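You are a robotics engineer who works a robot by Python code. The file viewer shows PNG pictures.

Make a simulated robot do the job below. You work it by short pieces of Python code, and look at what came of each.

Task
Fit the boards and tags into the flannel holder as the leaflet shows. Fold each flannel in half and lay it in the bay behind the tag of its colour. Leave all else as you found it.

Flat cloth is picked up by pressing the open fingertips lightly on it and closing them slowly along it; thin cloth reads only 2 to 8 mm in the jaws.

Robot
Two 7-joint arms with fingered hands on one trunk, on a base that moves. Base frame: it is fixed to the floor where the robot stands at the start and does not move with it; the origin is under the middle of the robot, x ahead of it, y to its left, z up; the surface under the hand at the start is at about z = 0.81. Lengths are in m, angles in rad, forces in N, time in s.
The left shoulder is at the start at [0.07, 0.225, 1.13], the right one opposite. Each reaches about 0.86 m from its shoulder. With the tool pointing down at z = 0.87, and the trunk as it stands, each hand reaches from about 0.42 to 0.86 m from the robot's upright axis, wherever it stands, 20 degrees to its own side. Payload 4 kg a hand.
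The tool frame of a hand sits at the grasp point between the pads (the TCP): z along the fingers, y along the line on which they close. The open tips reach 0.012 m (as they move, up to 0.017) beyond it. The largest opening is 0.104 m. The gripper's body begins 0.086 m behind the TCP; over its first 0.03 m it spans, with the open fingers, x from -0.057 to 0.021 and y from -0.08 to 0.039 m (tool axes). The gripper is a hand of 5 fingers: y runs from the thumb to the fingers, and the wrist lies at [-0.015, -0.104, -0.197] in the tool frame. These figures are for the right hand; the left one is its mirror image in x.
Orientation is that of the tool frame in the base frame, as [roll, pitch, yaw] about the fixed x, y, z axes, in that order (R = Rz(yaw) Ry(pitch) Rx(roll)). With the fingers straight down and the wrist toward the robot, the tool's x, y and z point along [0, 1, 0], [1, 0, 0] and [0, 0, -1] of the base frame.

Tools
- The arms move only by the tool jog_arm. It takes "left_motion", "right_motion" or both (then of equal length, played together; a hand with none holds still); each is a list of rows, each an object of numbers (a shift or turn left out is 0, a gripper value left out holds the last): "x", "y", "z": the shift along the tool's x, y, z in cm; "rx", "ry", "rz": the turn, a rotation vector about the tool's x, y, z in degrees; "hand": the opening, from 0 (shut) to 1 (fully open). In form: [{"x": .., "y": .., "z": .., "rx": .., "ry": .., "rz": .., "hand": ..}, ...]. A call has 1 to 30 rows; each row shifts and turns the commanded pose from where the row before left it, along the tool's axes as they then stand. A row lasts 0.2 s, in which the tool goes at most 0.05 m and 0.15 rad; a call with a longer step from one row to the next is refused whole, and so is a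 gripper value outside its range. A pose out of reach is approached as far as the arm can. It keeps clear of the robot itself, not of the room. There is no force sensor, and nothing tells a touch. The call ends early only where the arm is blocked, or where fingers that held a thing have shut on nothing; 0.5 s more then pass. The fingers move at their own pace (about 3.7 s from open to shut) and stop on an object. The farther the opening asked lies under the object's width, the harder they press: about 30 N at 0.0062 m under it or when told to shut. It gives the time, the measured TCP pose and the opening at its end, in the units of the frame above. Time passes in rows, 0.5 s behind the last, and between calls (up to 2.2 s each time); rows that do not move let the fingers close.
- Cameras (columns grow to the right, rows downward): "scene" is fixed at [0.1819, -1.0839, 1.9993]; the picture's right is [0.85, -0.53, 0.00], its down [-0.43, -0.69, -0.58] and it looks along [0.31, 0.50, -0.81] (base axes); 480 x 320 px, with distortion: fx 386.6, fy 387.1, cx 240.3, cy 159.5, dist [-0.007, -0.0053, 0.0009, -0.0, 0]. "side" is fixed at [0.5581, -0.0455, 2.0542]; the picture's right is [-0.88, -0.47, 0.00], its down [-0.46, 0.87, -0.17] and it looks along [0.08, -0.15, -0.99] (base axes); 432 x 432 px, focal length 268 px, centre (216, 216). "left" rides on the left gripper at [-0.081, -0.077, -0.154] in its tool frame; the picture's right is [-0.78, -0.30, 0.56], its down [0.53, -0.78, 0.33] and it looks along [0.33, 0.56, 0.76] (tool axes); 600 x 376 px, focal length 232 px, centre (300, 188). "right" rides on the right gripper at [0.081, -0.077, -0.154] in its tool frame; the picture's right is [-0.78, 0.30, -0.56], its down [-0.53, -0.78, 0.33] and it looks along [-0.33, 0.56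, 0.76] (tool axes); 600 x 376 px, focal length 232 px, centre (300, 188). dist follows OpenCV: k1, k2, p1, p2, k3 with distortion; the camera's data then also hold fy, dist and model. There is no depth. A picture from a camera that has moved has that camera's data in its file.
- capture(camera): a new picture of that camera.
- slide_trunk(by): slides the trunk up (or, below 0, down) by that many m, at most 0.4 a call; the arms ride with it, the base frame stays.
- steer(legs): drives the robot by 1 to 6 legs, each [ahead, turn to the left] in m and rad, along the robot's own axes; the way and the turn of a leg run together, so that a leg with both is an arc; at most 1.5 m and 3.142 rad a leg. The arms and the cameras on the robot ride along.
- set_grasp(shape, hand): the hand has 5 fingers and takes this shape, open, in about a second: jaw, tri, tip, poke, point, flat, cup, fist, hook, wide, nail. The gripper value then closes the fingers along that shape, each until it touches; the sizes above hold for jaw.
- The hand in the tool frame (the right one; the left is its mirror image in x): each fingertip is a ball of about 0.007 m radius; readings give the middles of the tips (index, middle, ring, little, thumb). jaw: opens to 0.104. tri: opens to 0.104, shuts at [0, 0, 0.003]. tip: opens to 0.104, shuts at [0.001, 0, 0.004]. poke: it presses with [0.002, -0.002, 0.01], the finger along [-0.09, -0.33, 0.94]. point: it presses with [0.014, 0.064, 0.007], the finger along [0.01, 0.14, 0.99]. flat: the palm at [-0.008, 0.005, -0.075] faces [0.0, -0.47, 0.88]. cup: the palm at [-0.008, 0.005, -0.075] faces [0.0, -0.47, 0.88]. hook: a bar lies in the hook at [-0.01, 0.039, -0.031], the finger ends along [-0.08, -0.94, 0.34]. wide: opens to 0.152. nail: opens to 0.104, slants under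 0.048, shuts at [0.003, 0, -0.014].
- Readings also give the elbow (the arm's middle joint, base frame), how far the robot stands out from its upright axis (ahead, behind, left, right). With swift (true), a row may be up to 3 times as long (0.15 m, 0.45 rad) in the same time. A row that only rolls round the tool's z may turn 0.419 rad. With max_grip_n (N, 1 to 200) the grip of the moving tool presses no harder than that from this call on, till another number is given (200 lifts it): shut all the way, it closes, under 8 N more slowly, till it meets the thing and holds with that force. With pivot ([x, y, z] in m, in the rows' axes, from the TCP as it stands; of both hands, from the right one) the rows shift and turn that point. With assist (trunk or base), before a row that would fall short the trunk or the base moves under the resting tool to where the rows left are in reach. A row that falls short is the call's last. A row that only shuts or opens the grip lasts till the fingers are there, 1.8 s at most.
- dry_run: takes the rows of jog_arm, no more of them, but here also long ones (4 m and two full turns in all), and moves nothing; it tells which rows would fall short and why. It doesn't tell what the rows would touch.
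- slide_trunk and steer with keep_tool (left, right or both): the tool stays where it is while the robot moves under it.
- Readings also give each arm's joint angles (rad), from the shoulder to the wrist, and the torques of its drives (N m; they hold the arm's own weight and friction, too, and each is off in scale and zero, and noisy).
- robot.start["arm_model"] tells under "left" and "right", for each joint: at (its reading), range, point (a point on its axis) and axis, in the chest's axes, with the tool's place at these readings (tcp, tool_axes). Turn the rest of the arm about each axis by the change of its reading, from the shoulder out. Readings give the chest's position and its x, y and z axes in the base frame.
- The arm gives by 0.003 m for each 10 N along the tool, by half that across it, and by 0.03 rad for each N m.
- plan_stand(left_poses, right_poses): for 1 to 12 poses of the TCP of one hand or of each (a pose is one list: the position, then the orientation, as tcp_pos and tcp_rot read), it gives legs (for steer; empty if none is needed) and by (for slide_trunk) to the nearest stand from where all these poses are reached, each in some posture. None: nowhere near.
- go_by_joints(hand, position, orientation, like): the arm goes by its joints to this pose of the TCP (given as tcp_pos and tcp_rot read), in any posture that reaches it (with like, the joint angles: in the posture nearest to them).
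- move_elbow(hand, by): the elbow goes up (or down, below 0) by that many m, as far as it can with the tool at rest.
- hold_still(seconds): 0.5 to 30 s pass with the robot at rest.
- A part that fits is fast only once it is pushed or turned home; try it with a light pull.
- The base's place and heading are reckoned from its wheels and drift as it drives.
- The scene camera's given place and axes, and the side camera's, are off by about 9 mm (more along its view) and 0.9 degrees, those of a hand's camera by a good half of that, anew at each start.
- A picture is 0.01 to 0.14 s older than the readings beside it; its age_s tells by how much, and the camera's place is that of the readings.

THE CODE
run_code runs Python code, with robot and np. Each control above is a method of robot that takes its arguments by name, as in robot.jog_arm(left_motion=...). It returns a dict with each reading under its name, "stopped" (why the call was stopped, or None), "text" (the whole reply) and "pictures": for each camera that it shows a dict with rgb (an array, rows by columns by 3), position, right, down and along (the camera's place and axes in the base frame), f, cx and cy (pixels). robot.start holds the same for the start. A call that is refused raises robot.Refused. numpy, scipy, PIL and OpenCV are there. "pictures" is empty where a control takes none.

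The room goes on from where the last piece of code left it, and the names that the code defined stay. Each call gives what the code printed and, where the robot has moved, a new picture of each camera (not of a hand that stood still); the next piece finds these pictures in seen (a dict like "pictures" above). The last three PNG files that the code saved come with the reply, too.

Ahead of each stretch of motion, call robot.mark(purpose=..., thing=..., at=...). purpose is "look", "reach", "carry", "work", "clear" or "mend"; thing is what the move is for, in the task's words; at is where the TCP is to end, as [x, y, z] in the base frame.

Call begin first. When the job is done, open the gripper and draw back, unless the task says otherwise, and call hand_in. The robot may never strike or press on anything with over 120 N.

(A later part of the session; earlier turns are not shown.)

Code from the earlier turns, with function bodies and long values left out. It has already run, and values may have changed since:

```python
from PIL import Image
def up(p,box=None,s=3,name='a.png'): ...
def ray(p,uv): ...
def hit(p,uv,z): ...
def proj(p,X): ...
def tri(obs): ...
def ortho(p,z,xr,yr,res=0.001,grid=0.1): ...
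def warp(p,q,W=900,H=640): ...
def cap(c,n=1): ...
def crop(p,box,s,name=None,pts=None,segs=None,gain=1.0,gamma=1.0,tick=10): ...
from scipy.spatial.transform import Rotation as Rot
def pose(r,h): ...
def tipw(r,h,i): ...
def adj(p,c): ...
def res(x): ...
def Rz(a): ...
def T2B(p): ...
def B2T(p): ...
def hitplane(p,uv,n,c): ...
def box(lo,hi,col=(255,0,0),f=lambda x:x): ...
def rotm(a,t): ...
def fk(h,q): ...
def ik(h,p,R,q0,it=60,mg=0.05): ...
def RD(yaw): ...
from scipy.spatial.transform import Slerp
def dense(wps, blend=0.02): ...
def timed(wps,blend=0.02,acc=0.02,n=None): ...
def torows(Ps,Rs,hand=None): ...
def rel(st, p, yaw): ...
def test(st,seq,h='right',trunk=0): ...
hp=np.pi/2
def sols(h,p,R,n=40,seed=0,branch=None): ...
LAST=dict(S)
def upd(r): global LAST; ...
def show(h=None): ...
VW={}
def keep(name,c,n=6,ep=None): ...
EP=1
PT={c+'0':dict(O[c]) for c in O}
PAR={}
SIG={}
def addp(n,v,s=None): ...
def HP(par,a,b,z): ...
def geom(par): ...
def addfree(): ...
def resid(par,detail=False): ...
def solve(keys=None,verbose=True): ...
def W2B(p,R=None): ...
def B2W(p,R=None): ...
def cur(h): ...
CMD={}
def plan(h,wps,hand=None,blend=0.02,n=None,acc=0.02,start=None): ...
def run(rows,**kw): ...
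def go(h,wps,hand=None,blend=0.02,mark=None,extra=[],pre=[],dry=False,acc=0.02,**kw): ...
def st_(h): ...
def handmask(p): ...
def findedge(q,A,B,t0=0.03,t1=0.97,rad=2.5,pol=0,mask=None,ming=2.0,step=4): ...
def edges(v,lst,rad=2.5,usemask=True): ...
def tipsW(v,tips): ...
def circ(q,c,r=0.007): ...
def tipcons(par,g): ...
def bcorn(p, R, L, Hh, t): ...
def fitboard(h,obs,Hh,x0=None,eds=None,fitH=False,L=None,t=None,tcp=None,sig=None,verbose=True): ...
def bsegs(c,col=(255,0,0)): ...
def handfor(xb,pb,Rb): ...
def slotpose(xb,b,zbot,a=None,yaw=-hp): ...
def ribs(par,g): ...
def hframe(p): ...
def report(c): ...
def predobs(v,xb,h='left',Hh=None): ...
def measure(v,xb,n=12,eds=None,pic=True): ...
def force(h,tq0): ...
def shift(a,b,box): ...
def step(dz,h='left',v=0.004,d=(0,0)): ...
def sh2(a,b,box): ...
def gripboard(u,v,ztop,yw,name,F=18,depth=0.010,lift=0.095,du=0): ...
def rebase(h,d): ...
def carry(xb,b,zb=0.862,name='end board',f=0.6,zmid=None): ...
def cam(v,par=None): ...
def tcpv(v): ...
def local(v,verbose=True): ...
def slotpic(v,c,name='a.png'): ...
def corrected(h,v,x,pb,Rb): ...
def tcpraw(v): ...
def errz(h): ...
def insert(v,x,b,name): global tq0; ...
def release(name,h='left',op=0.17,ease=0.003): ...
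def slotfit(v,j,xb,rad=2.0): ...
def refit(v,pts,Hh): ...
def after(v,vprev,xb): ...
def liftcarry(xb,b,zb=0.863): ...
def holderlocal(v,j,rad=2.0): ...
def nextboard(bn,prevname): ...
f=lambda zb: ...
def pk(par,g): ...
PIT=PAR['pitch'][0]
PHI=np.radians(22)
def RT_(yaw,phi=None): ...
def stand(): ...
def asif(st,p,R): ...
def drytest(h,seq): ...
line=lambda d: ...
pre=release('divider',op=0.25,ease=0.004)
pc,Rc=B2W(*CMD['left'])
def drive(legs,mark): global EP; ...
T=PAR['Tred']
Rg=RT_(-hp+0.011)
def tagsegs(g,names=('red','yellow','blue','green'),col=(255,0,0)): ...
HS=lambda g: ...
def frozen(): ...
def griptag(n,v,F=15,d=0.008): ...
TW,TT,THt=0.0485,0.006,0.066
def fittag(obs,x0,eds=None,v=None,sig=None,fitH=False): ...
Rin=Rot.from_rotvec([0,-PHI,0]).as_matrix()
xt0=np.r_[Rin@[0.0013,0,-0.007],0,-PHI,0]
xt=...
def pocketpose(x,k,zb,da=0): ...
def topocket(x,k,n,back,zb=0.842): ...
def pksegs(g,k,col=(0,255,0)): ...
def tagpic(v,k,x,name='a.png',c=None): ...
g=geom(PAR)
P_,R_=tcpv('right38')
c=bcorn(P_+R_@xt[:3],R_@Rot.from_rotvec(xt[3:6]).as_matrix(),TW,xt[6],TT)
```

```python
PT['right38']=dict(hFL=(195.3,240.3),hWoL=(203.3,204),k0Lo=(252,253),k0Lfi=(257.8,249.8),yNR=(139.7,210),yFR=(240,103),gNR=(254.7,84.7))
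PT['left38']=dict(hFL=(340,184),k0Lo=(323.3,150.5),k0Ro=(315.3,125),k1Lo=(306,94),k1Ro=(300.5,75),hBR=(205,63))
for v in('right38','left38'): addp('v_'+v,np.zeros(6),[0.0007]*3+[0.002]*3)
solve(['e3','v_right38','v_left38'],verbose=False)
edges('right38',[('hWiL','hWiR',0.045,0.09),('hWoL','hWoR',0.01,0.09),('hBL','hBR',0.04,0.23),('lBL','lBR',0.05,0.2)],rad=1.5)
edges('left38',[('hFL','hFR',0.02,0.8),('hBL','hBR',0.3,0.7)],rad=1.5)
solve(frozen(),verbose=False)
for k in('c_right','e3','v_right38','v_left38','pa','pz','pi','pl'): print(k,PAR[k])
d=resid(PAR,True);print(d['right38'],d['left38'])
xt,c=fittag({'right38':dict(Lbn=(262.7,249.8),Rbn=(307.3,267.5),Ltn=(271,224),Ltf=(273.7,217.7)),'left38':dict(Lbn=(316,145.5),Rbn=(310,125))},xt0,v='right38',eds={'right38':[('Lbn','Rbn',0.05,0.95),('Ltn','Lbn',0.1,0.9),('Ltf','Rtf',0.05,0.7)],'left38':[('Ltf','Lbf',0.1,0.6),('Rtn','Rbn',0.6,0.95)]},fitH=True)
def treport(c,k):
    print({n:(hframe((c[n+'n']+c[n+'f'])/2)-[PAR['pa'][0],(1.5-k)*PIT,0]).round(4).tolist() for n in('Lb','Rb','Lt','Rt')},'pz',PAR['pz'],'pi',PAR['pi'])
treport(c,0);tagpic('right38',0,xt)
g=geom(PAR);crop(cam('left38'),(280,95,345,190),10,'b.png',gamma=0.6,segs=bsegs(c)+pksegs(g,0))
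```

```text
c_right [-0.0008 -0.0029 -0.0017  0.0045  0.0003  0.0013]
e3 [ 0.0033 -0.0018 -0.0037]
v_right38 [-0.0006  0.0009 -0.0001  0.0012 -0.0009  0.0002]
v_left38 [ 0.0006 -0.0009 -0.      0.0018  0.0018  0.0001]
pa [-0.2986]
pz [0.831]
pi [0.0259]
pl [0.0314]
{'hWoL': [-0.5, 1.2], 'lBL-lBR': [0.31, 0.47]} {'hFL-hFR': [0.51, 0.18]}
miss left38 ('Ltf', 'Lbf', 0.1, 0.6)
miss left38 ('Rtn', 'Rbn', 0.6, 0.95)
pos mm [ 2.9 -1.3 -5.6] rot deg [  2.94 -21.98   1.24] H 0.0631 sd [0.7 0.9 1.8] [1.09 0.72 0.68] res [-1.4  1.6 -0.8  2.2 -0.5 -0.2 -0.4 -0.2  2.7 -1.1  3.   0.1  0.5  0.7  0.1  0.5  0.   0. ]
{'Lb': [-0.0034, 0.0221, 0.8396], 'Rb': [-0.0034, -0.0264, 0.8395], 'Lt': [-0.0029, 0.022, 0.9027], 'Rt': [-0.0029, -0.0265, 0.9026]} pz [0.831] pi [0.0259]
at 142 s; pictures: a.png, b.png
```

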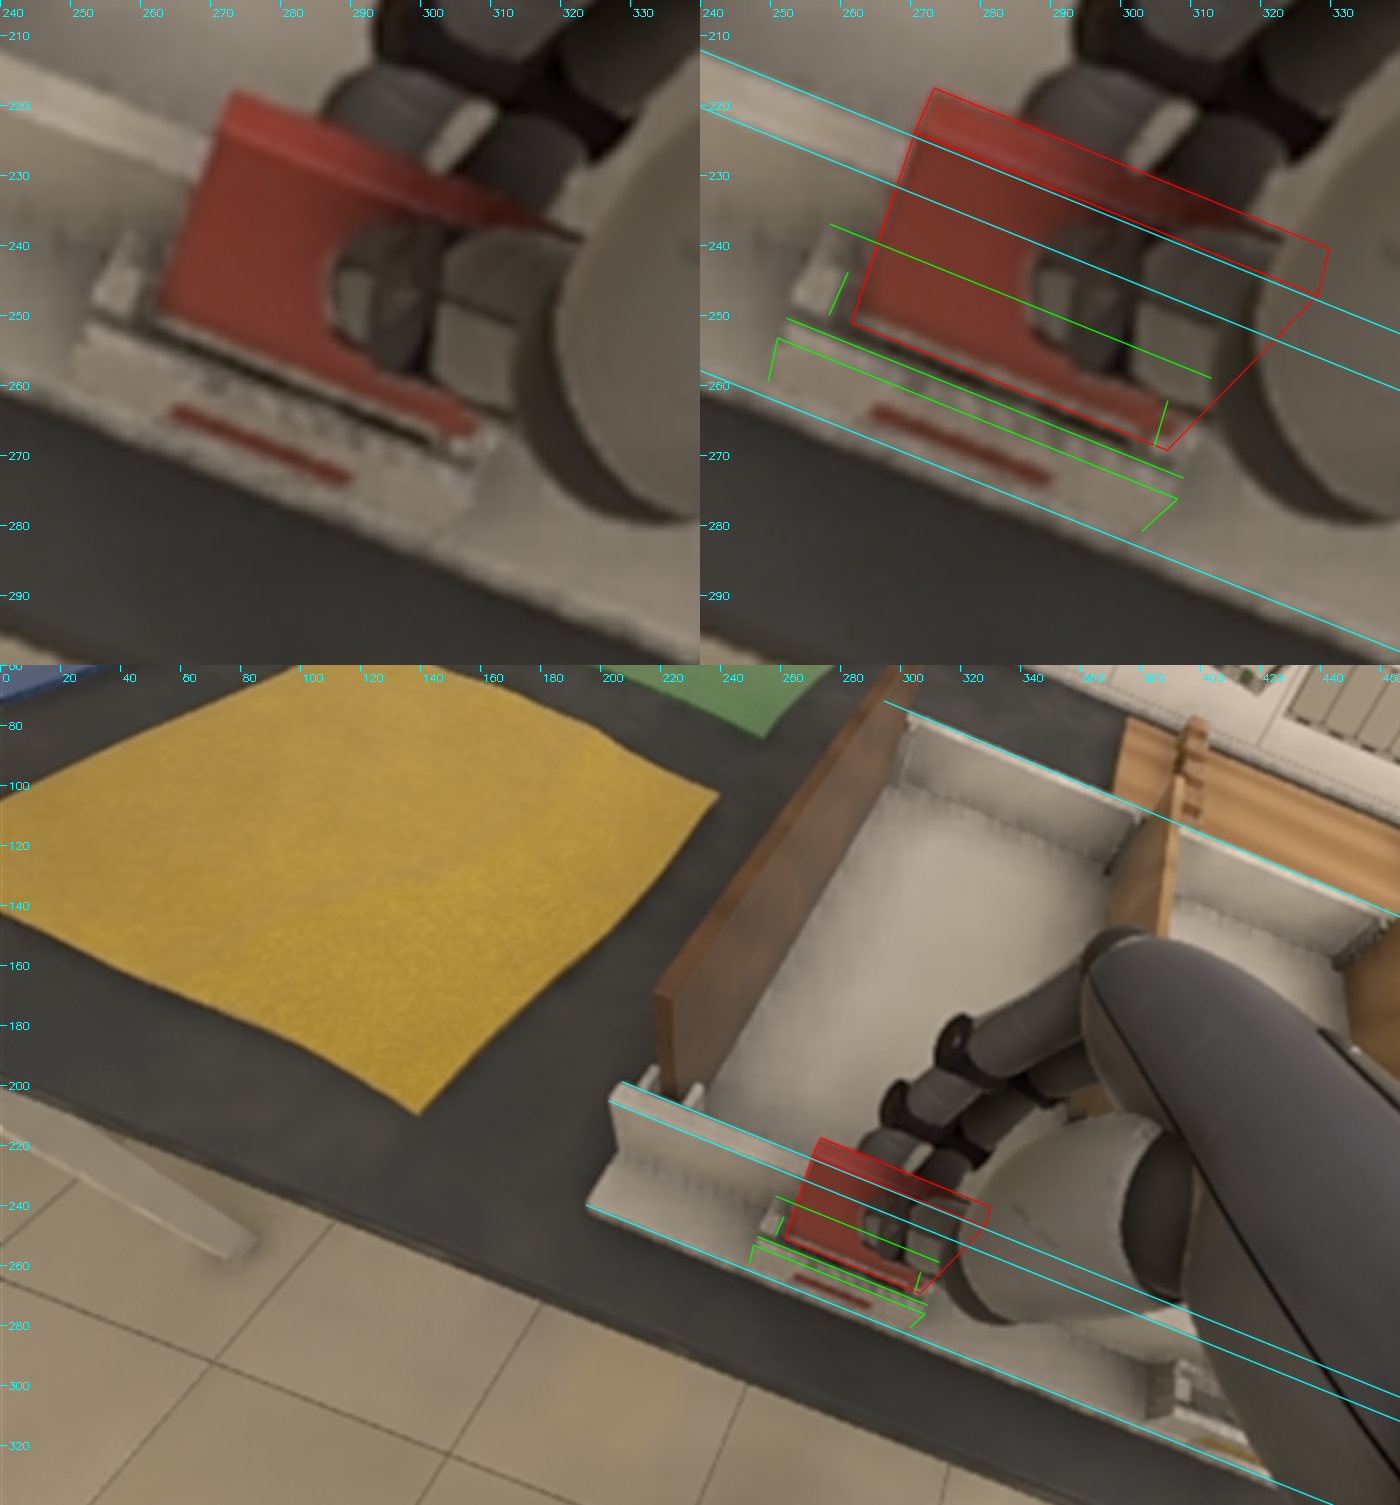

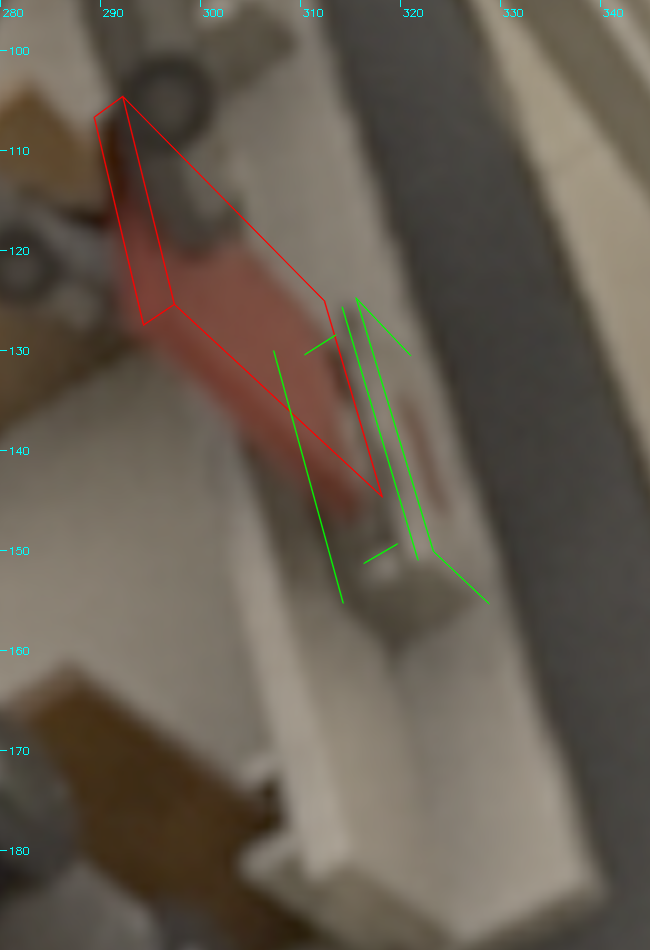

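```python
def nudge(h,da,db,dz,mark,v=0.004,first=True,dR=None,ease=0.6):
    pc,Rc=B2W(*CMD[h]);d=Rz(PAR['H'][2])@[da,db,0];R=Rc if dR is None else dR@Rc
    return go(h,[(pc+d+[0,0,dz*ease],R,v),(pc+d+[0,0,dz],R,v)],blend=0.001,mark=mark)
def copyv(v,u):
    addp('v_'+v,np.zeros(6),SIG['v_'+u]);PAR['v_'+v]=PAR['v_'+u].copy()
tq0=LAST['right_joint torques']
nudge('right',0.0015,0.0026,-0.0075,('carry','red tag'))
keep('right39','right',14);keep('left39','left',12);copyv('right39','right38');copyv('left39','left38')
g=geom(PAR);P_,R_=tcpv('right39');c=bcorn(P_+R_@xt[:3],R_@Rot.from_rotvec(xt[3:6]).as_matrix(),TW,xt[6],TT);treport(c,0)
Image.fromarray(np.hstack([crop(cam('right39'),(243,210,323,290),10,gamma=0.8),crop(cam('left39'),(280,95,340,175),10,gamma=0.6)])).save('a.png')
```

```text
3 rows; err mm [-0.5 -0.1  0.4] rot deg [-0.04  0.08 -0.12]
right [ 0.1983 -0.3185  0.889 ] yaw 1.36 open 0.0 q [1.274, -0.152, -1.695, 1.658, -2.648, 1.518, -0.991] tq [13.82, -3.36, 6.38, 1.17, -0.98, -0.08, -0.11] elb [ 0.2  -0.7   1.08] chest z 1.1794 t 142.6
{'Lb': [-0.0023, 0.0246, 0.832], 'Rb': [-0.0023, -0.0239, 0.8319], 'Lt': [-0.0017, 0.0244, 0.8951], 'Rt': [-0.0016, -0.0241, 0.895]} pz [0.831] pi [0.0259]
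at 143 s; pictures: scene, right, side, a.png
```

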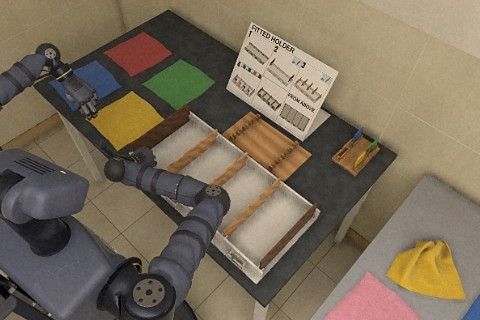

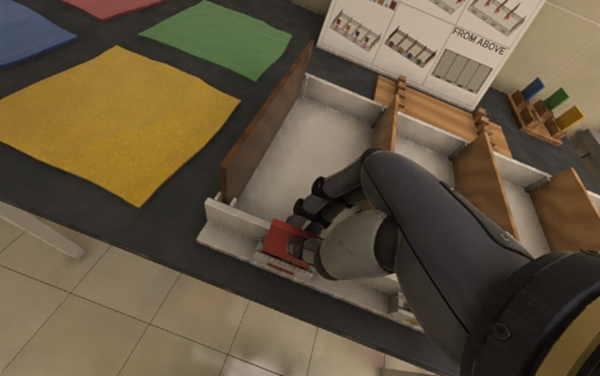

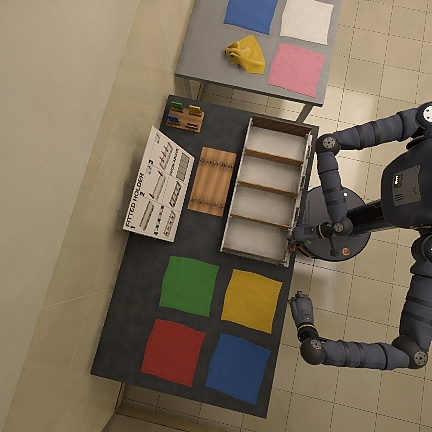

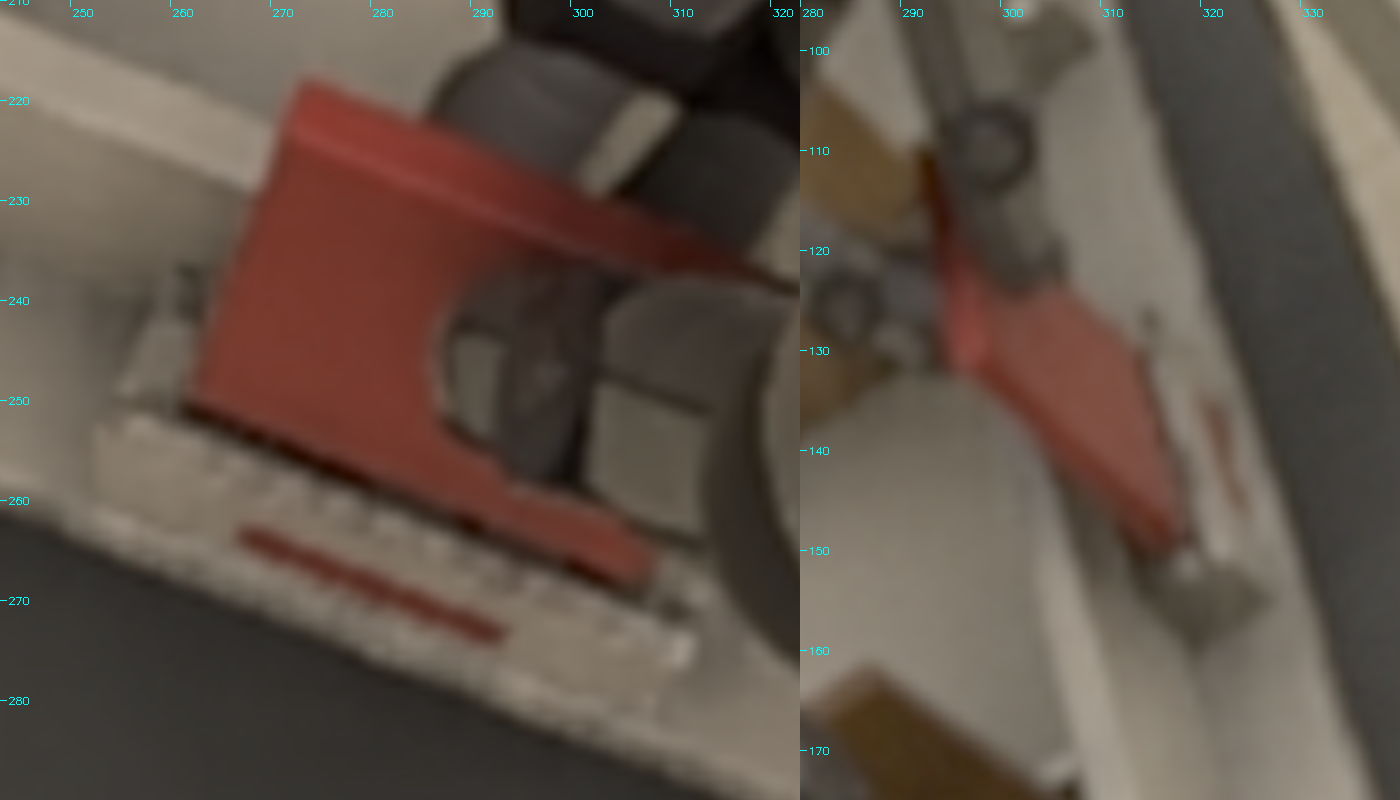

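```python
def seattag(n,vprev,vnew,da=0.0005,db=0.0003,left=0.0215):
    e0=errz('right')
    nudge('right',da,db,-0.008,('work',n+' tag'),ease=0.15)
    keep(vnew+'a','right',6);s=sh2(vprev,vnew+'a',(272,219,288,236));e=errz('right')-e0
    print('in-hand shift',s,'give',e,force('right',tq0))
    if e>1.6 or s is None or np.abs(s[0]).max()>2.2: print('CAUGHT');return False
    nudge('right',0,0,-(left-0.008)-0.004,('work',n+' tag'))
    keep(vnew,'right',10);print('in-hand shift',sh2(vprev,vnew,(272,219,288,236)),'give',errz('right')-e0,force('right',tq0));return True
ok=seattag('red','right39','right40')
keep('left40','left',10)
Image.fromarray(np.hstack([crop(VW['right40' if ok else 'right40a'],(243,210,323,290),10,gamma=0.8),crop(VW['left40'],(280,95,340,175),10,gamma=0.6)])).save('a.png')
```

```text
3 rows; err mm [-0.2  0.6 -0. ] rot deg [-0.15 -0.03 -0.16]
right [ 0.199  -0.3176  0.8806] yaw 1.33 open 0.0 q [1.264, -0.154, -1.71, 1.644, -2.66, 1.503, -0.986] tq [13.98, -4.19, 6.36, 1.57, -0.99, 0.05, -0.06] elb [ 0.2  -0.7   1.08] chest z 1.1794 t 143.5
in-hand shift (array([-0.22,  0.04]), 0.984) give -0.39999999999995595 [ 0.1 -1.4  0.4]
5 rows; err mm [-0.4  0.1  5.1] rot deg [ 0.15 -0.23 -0.14]
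right [ 0.1988 -0.3181  0.8682] yaw 1.34 open 0.0 q [1.19, -0.147, -1.688, 1.627, -2.731, 1.504, -1.025] tq [10.85, -3.66, 3.75, 1.44, 0.14, -0.04, -0.2] elb [ 0.19 -0.7   1.06] chest z 1.18 t 144.8
in-hand shift (array([-1.71, -0.39]), 0.841) give 4.6999999999999265 [ 1.5 -1.9  7.5]
at 145 s; pictures: scene, right, side, a.png
```

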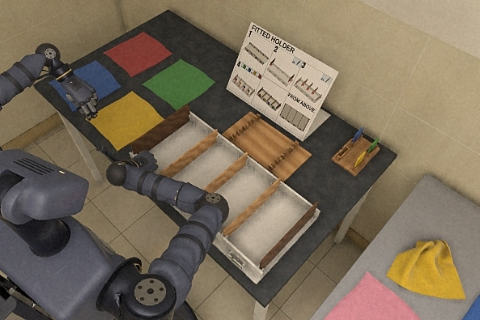

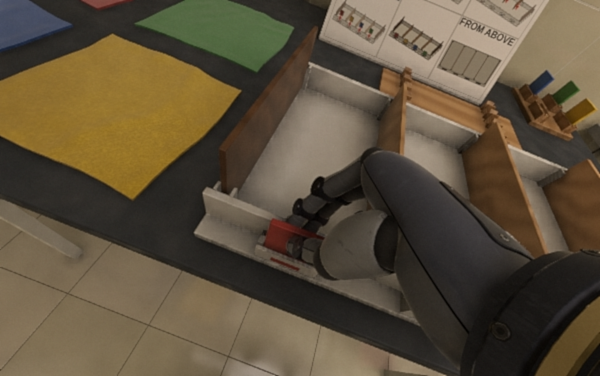

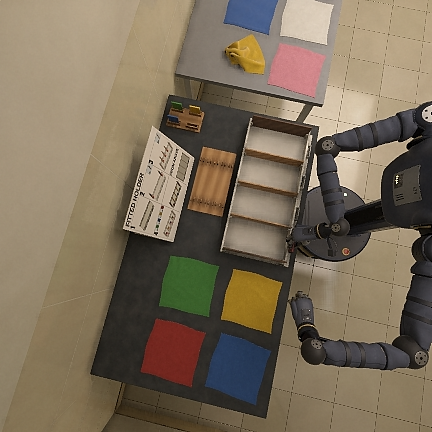

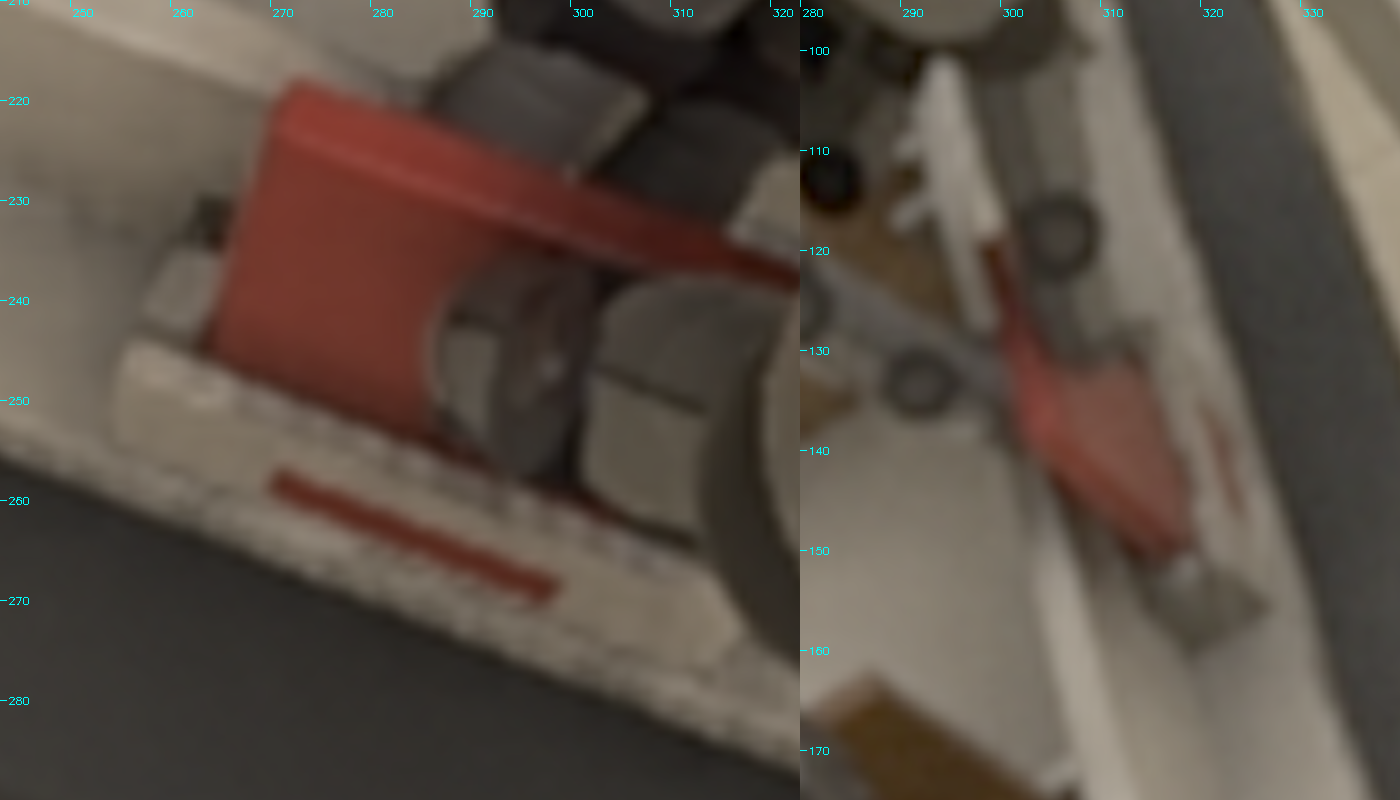

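```python
def torack(n,prev,fwd):
    T=PAR['T'+n];Rg=RT_(-hp+0.011);s=stand();st=s+[fwd*np.cos(s[2]),fwd*np.sin(s[2]),0]
    pre=release(prev+' tag','right',op=0.22,ease=0.004);run({'right':pre[:2]})
    pc,Rc=B2W(*CMD['right']);p1,R1=asif(st,(T[0]-0.01,T[1],0.96),Rg)
    r=go('right',[(np.r_[pc[:2],0.96],Rc,0.025),(p1,R1,0.045)],blend=0.03,mark=('reach',n+' tag'))
    if r is None: return
    keep('way_'+n,'left',6)
    drive([[fwd,0]],('reach',n+' tag',(T[0],T[1],0.868)))
    go('right',[((T[0]-0.0013,T[1],0.912),Rg,0.02)],mark=('reach',n+' tag'))
    v='rack_'+n;keep(v,'right',12);addp('v_'+v,np.zeros(6),[0.0007]*3+[0.002]*3)
    crop(cam(v),(130,110,420,340),4.5,'a.png',gamma=0.7,segs=tagsegs(geom(PAR)))
torack('yellow','red',0.228)
crop(VW['way_yellow'],(200,20,380,200),5,'b.png',gamma=0.6)
```

```text
20 rows; err mm [-1.9 -0.8  0.8] rot deg [-0.19 -0.    0.03]
right [ 0.5458 -0.889   0.9608] yaw -89.33 open 0.0224 q [1.527, 0.696, -1.628, 1.213, -2.293, 1.651, -0.757] tq [18.46, -0.21, 5.61, -0.41, -0.91, 0.22, -0.03] elb [ 0.21 -0.97  1.17] chest z 1.1788 t 150.2
stand [ 0.0261 -0.57  ] 10.12 t 152.6
4 rows; err mm [ 0.5 -0.  -0.3] rot deg [-0.3  -0.01  0.23]
right [ 0.7804 -0.85    0.9117] yaw -89.14 open 0.0224 q [1.449, 0.654, -1.648, 1.119, -2.32, 1.553, -0.735] tq [18.15, 0.34, 5.53, -0.37, -0.92, 0.14, -0.06] elb [ 0.43 -0.91  1.14] chest z 1.1789 t 153.7
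at 154 s; pictures: scene, right, left, side, a.png, b.png
```

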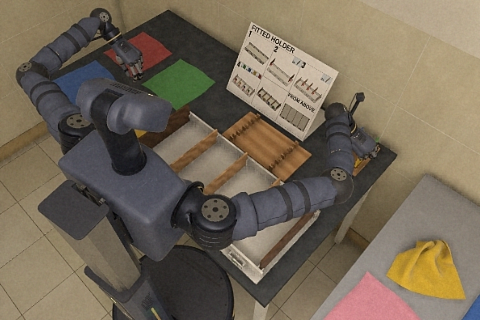

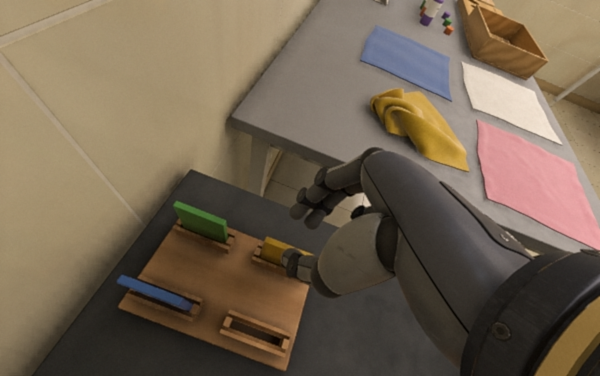

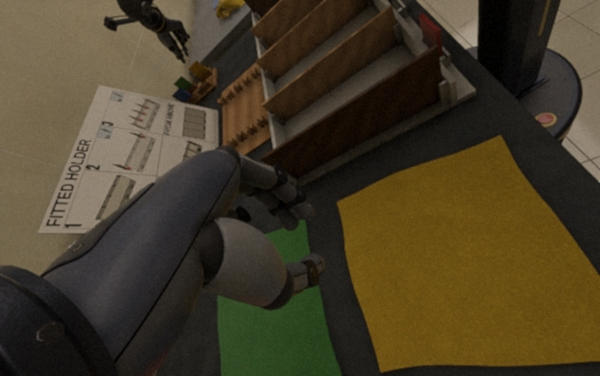

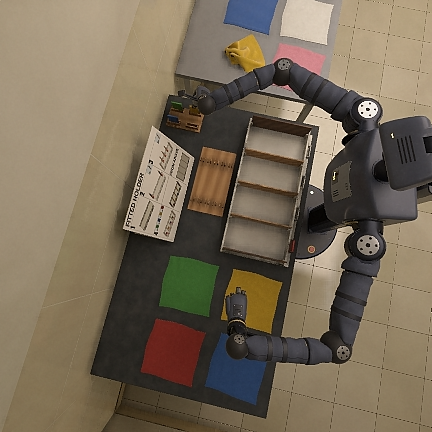

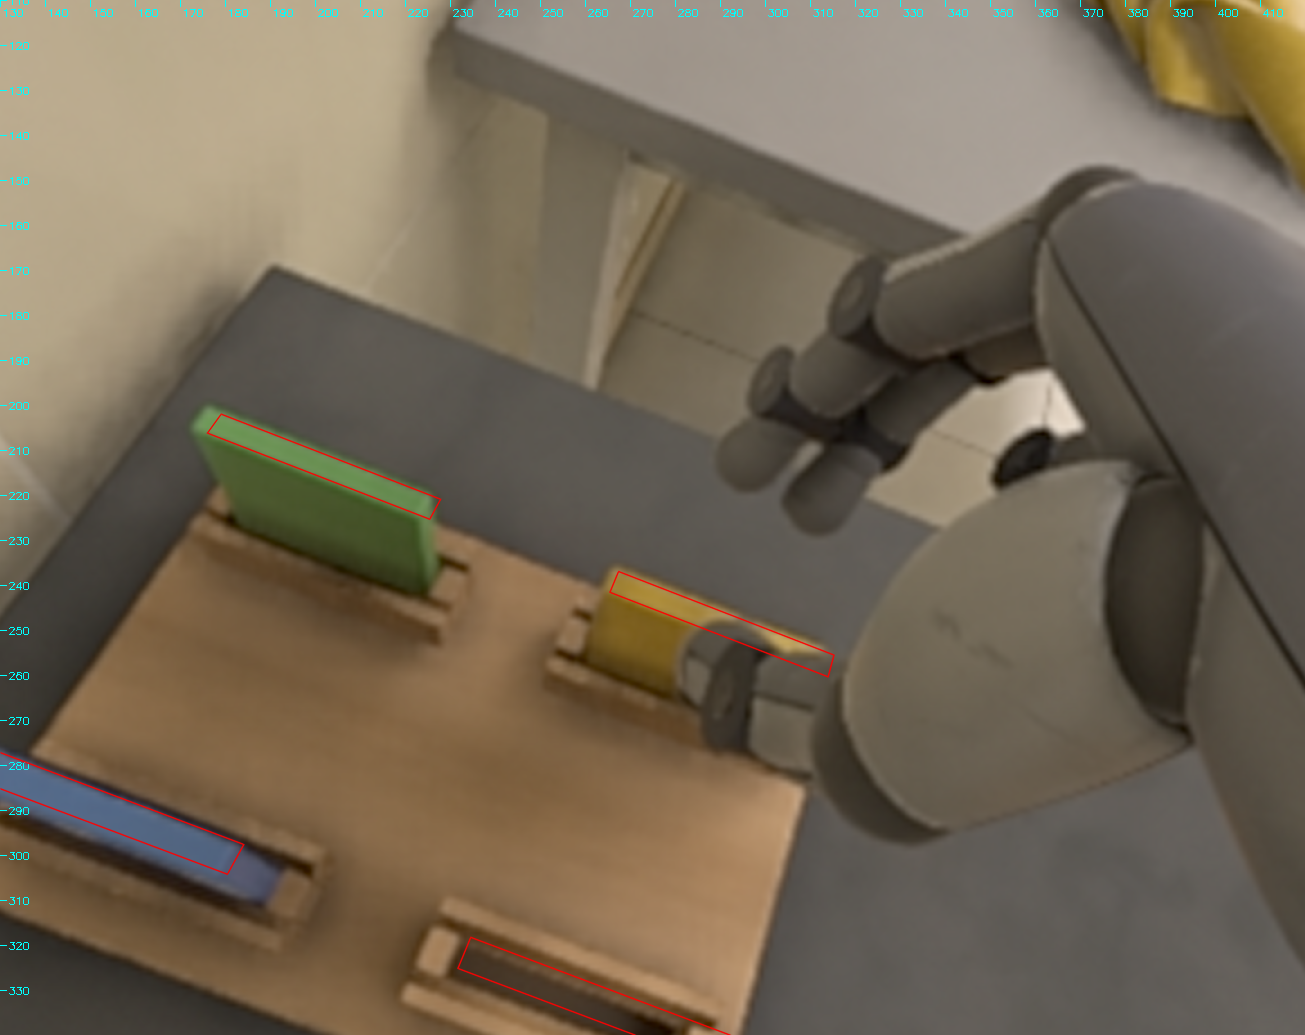

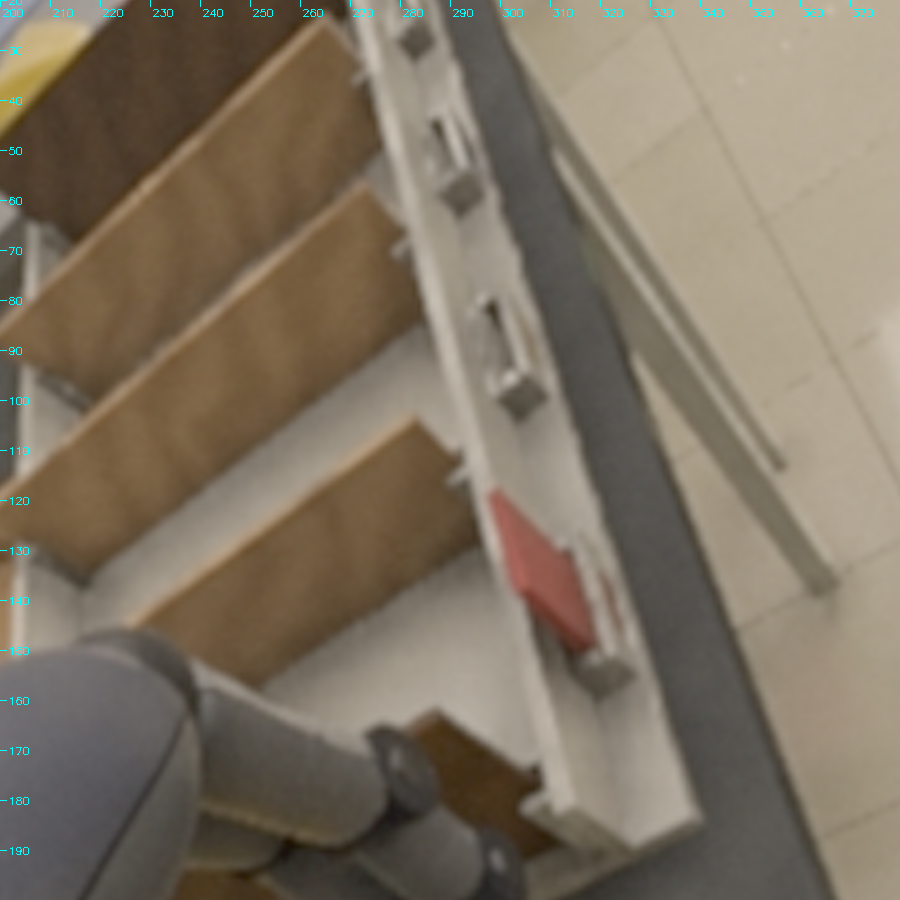

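```python
def relocal(vs):
    solve(['e%d'%EP]+['v_'+v for v in vs],verbose=False);d=resid(PAR,True);print('e',PAR['e%d'%EP],[(v,(PAR['v_'+v]*1000).round(1),d.get(v)) for v in vs])
PT['rack_yellow']=dict(greenFL=(172.2,205),greenFR=(176.3,200),greenNL=(223.5,226),greenNR=(226,221),yellowFL=(263.7,241),yellowFR=(266,235.7),blueNL=(179.5,304),blueNR=(182.5,297.3),tFR=(190.5,168.5))
relocal(['rack_yellow'])
THt=0.0635
xnom=np.r_[0.0032,-0.0005,-0.006,0.04,-PHI,0.02,THt]
def hover(n,k,back):
    r=topocket(xnom,k,n,back,zb=0.840)
    v='hov_'+n;keep(v,'right',14);keep(v+'L','left',12)
    for w in(v,v+'L'): addp('v_'+w,np.zeros(6),[0.0007]*3+[0.002]*3)
    tagpic(v,k,xnom);g=geom(PAR);P_,R_=tcpv(v);c=bcorn(P_+R_@xnom[:3],R_@Rot.from_rotvec(xnom[3:6]).as_matrix(),TW,THt,TT)
    z=proj(cam(v+'L'),g['k%dLo'%k]);crop(cam(v+'L'),(int(z[0])-50,int(z[1])-55,int(z[0])+50,int(z[1])+55),8,'b.png',gamma=0.6,segs=sum([pksegs(g,j)[:1] for j in range(4)],[]))
if griptag('yellow','rack_yellow'): hover('yellow',1,-0.25)
```

```text
e [ 0.0076  0.0038 -0.0107] [('rack_yellow', array([ 0. ,  0. , -0.5,  0.5,  1. , -0.5]), {'greenFL': [1.5, 0.7], 'greenFR': [0.5, 1.5], 'greenNL': [0.0, -1.4]})]
6 rows; err mm [ 0.1 -0.3 -0.6] rot deg [-0.29 -0.12 -0.29]
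right [ 0.78   -0.8504  0.8693] yaw -89.66 open 0.0009 q [1.381, 0.621, -1.663, 1.052, -2.34, 1.48, -0.703] tq [18.78, 0.29, 4.97, -0.36, -0.8, 0.25, -0.08] elb [ 0.43 -0.9   1.12] chest z 1.1789 t 156.6
[[0.0079, 0.0058, 0.0037], [-0.0071, 0.0079, 0.004], [-0.0251, -0.0068, -0.0618], [-0.036, -0.0076, -0.0679], [0.0001, -0.0088, 0.0026]]
6 rows; err mm [-0.  -0.3 -0.3] rot deg [-0.19 -0.12 -0.19]
right [ 0.7699 -0.8504  0.9546] yaw -89.56 open 0.0009 q [1.518, 0.7, -1.632, 1.208, -2.299, 1.635, -0.754] tq [18.4, 0.06, 5.87, -0.09, -0.8, 0.29, -0.09] elb [ 0.43 -0.92  1.16] chest z 1.1789 t 158.2
[[0.0079, 0.0058, 0.0037], [-0.0099, 0.0061, 0.003], [-0.0246, -0.005, -0.0646], [-0.0372, -0.0061, -0.0718], [0.0001, -0.0088, 0.0026]]
stand [-0.225  -0.6069] 9.89 t 159.8
18 rows; err mm [ 3.6  0.9 -2.3] rot deg [-0.09  0.24 -0.2 ]
right [ 0.2019 -0.4731  0.8945] yaw 1.13 open 0.0011 q [1.415, 0.314, -1.82, 2.133, -2.637, 1.45, -0.888] tq [13.99, -1.01, 6.17, 1.44, -0.96, 0.15, -0.03] elb [ 0.21 -0.84  1.12] chest z 1.1798 t 163.9
at 164 s; pictures: scene, right, left, side, a.png, b.png
```

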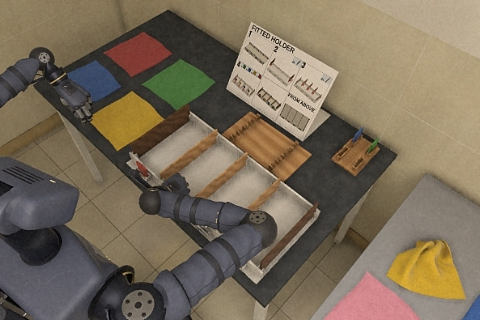

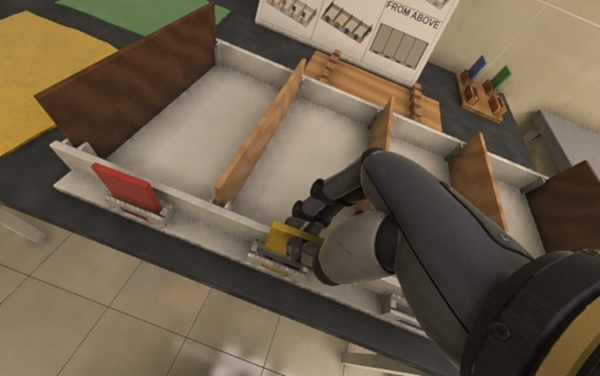

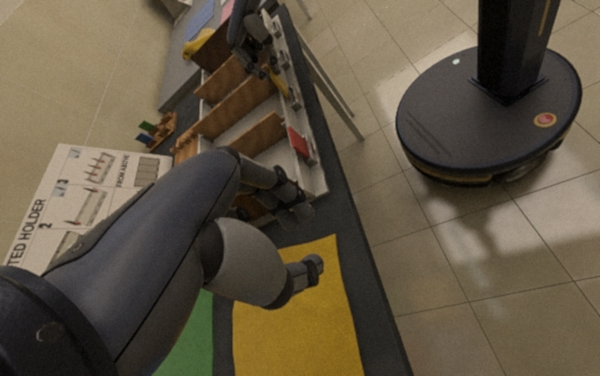

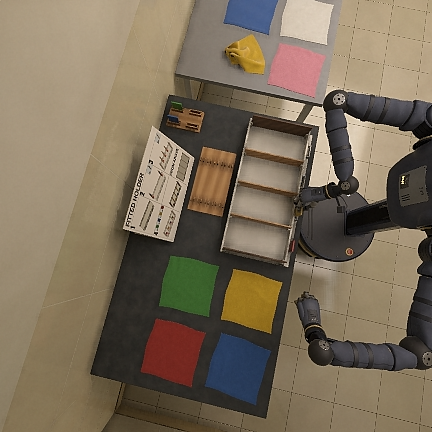

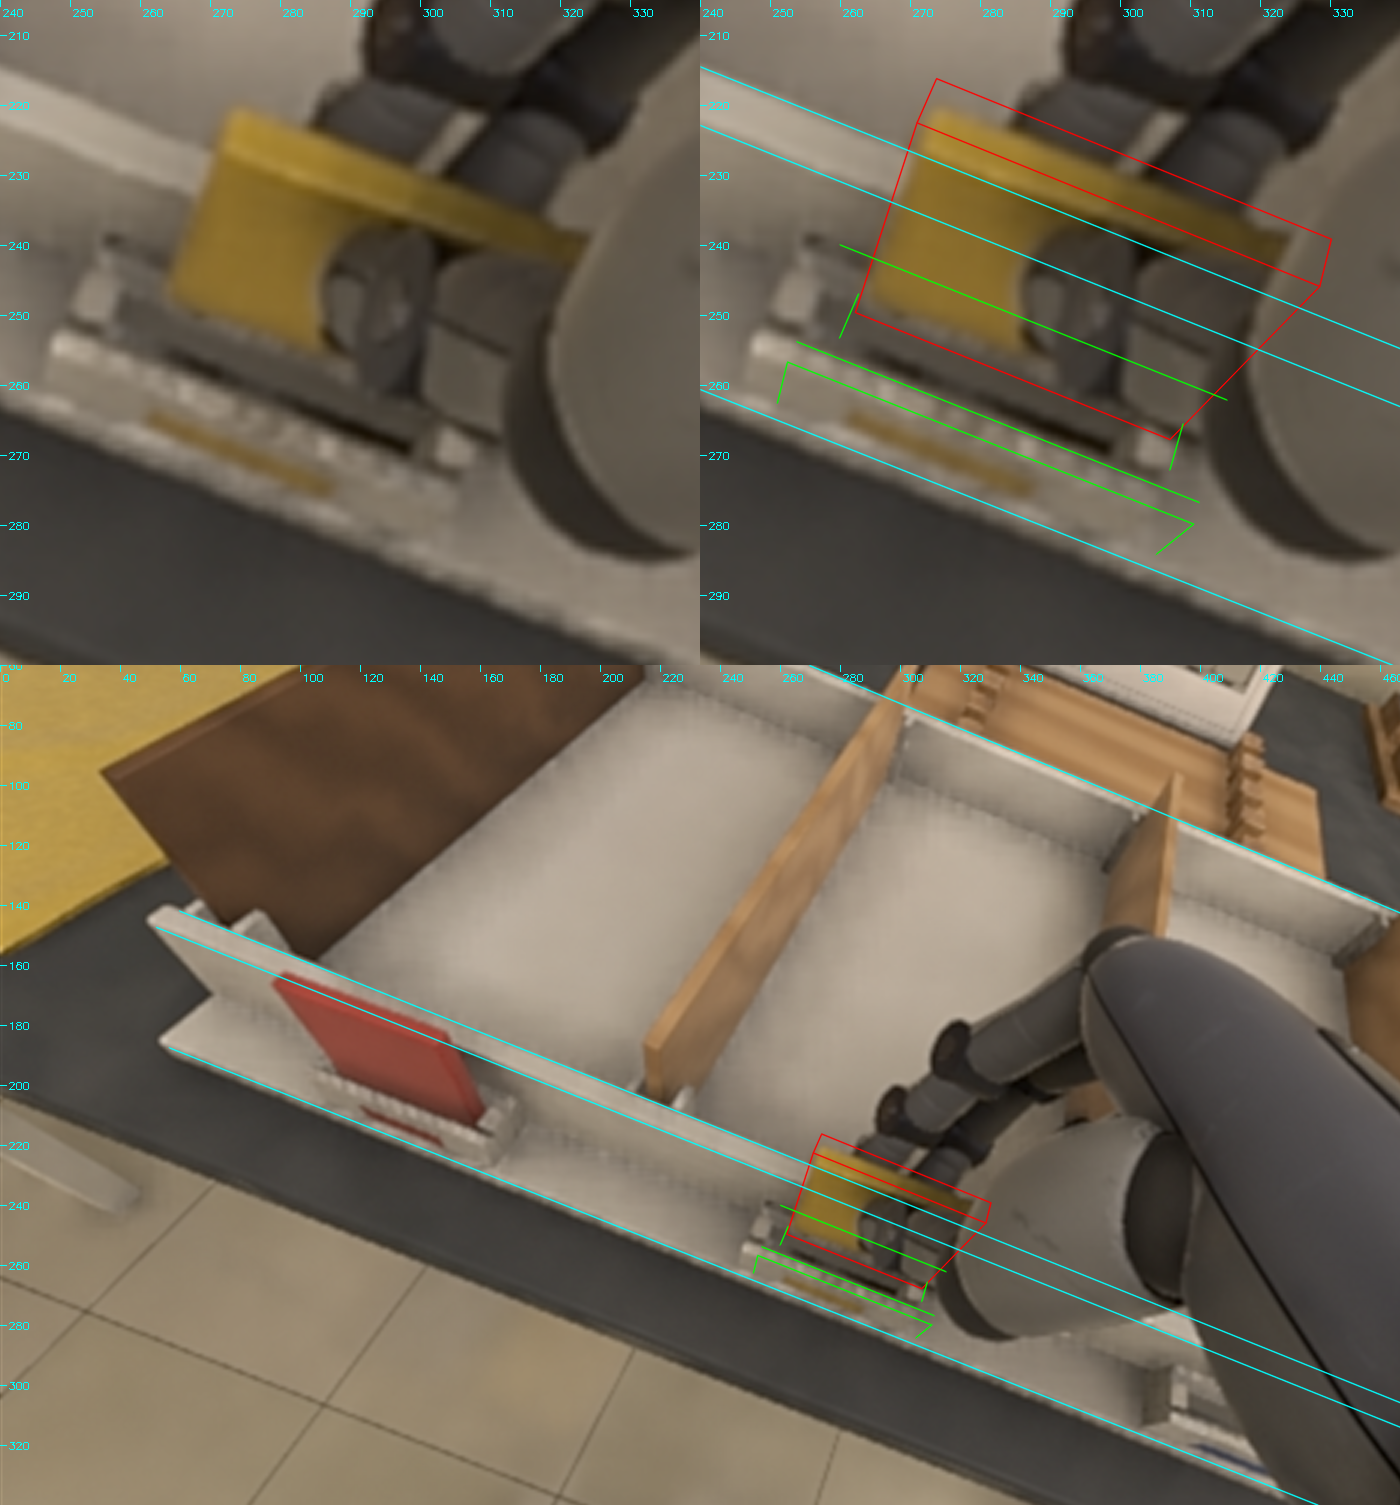

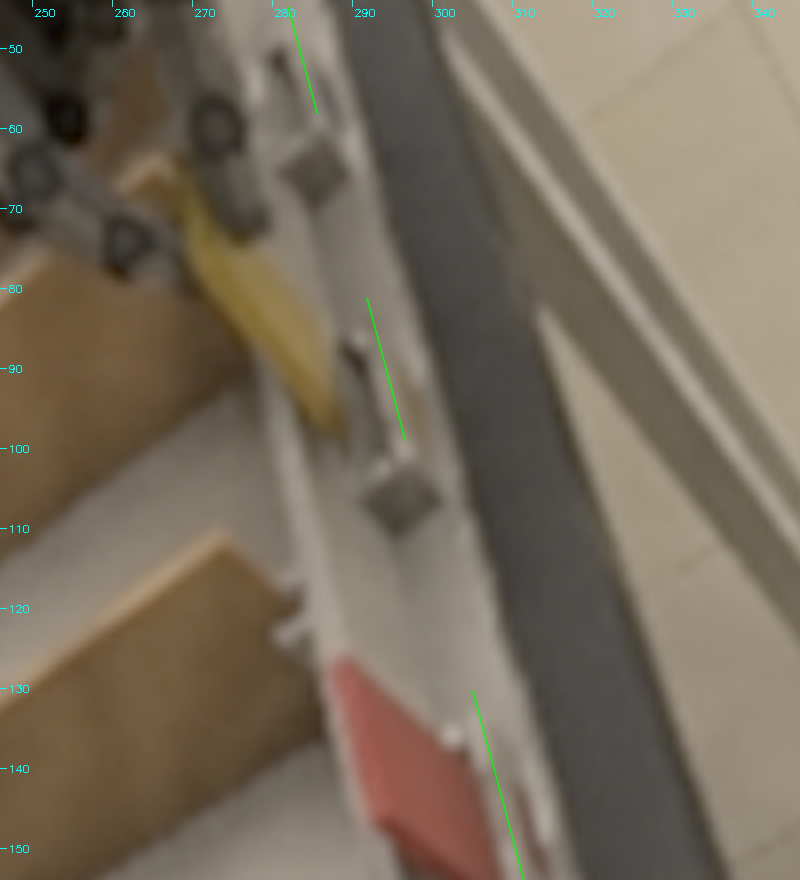

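```python
v='hov_yellow'
PT[v]=dict(k1Lo=(247.3,254.5),k1Lfi=(255,251.3),k1Lbi=(257,245.5),k1Rfi=(302,271),k1Rbi=(303.5,265.5),hWoL=(49,144.7),hFL=(53.3,185.3))
PT[v+'L']=dict(k1Lo=(297.8,101),k1Ro=(292,84.5),k2Lo=(287,60.5))
relocal([v,v+'L'])
edges(v,[('hWiL','hWiR',0.06,0.33),('hBL','hBR',0.06,0.5)],rad=1.5);edges(v+'L',[('hFL','hFR',0.02,0.8),('hBL','hBR',0.3,0.7)],rad=1.5)
relocal([v,v+'L'])
TGE=[('Lbn','Rbn',0.05,0.45),('Ltn','Lbn',0.1,0.9),('Ltf','Rtf',0.05,0.8)]
xt,c=fittag({v:dict(Lbn=(263.7,246.7),Ltn=(271.3,226),Ltf=(274,220.3)),v+'L':dict(Lbn=(289.5,97.5))},xnom[:6],v=v,eds={v:TGE});treport(c,1)
tagpic(v,1,xt);g=geom(PAR);crop(cam(v+'L'),(255,50,315,120),10,'b.png',gamma=0.6,segs=bsegs(c)+pksegs(g,1))
```

```text
e [ 0.0043 -0.0034 -0.003 ] [('hov_yellow', array([ 0.1,  0.2,  0.6,  1.1, -0. ,  0.4]), {'k1Rbi': [0.4, -1.2]}), ('hov_yellowL', array([-0.1, -0.3,  0.4, -1.9, -0. , -0.8]), {'k1Ro': [0.6, -1.3]})]
e [ 0.0064 -0.003  -0.0061] [('hov_yellow', array([-0.4,  0.4,  0.5,  1.7,  1.7,  1.4]), {'k1Rbi': [0.4, -1.3]}), ('hov_yellowL', array([ 0.4, -0.5,  0.1,  0. ,  1.9, -0.4]), {'k1Ro': [0.7, -1.9], 'k2Lo': [-0.5, -1.2], 'hFL-hFR': [0.67, 0.33], 'hBL-hBR': [-0.44, -0.52]})]
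pos mm [ 2.1 -3.  -6.5] rot deg [ -2.79 -20.9   -1.82] H 0.0635 sd [0.6 0.7 1.5] [0.33 0.53 0.73] res [-0.5  0.4 -0.4  0.9 -0.4 -0.5  1.1  0.5  0.   0.2  0.2  0.2  0.5 -0.2]
{'Lb': [0.0045, 0.0197, 0.8389], 'Rb': [0.0063, -0.0287, 0.838], 'Lt': [-0.0012, 0.0184, 0.9021], 'Rt': [0.0006, -0.0301, 0.9012]} pz [0.831] pi [0.0259]
at 164 s; pictures: a.png, b.png
```

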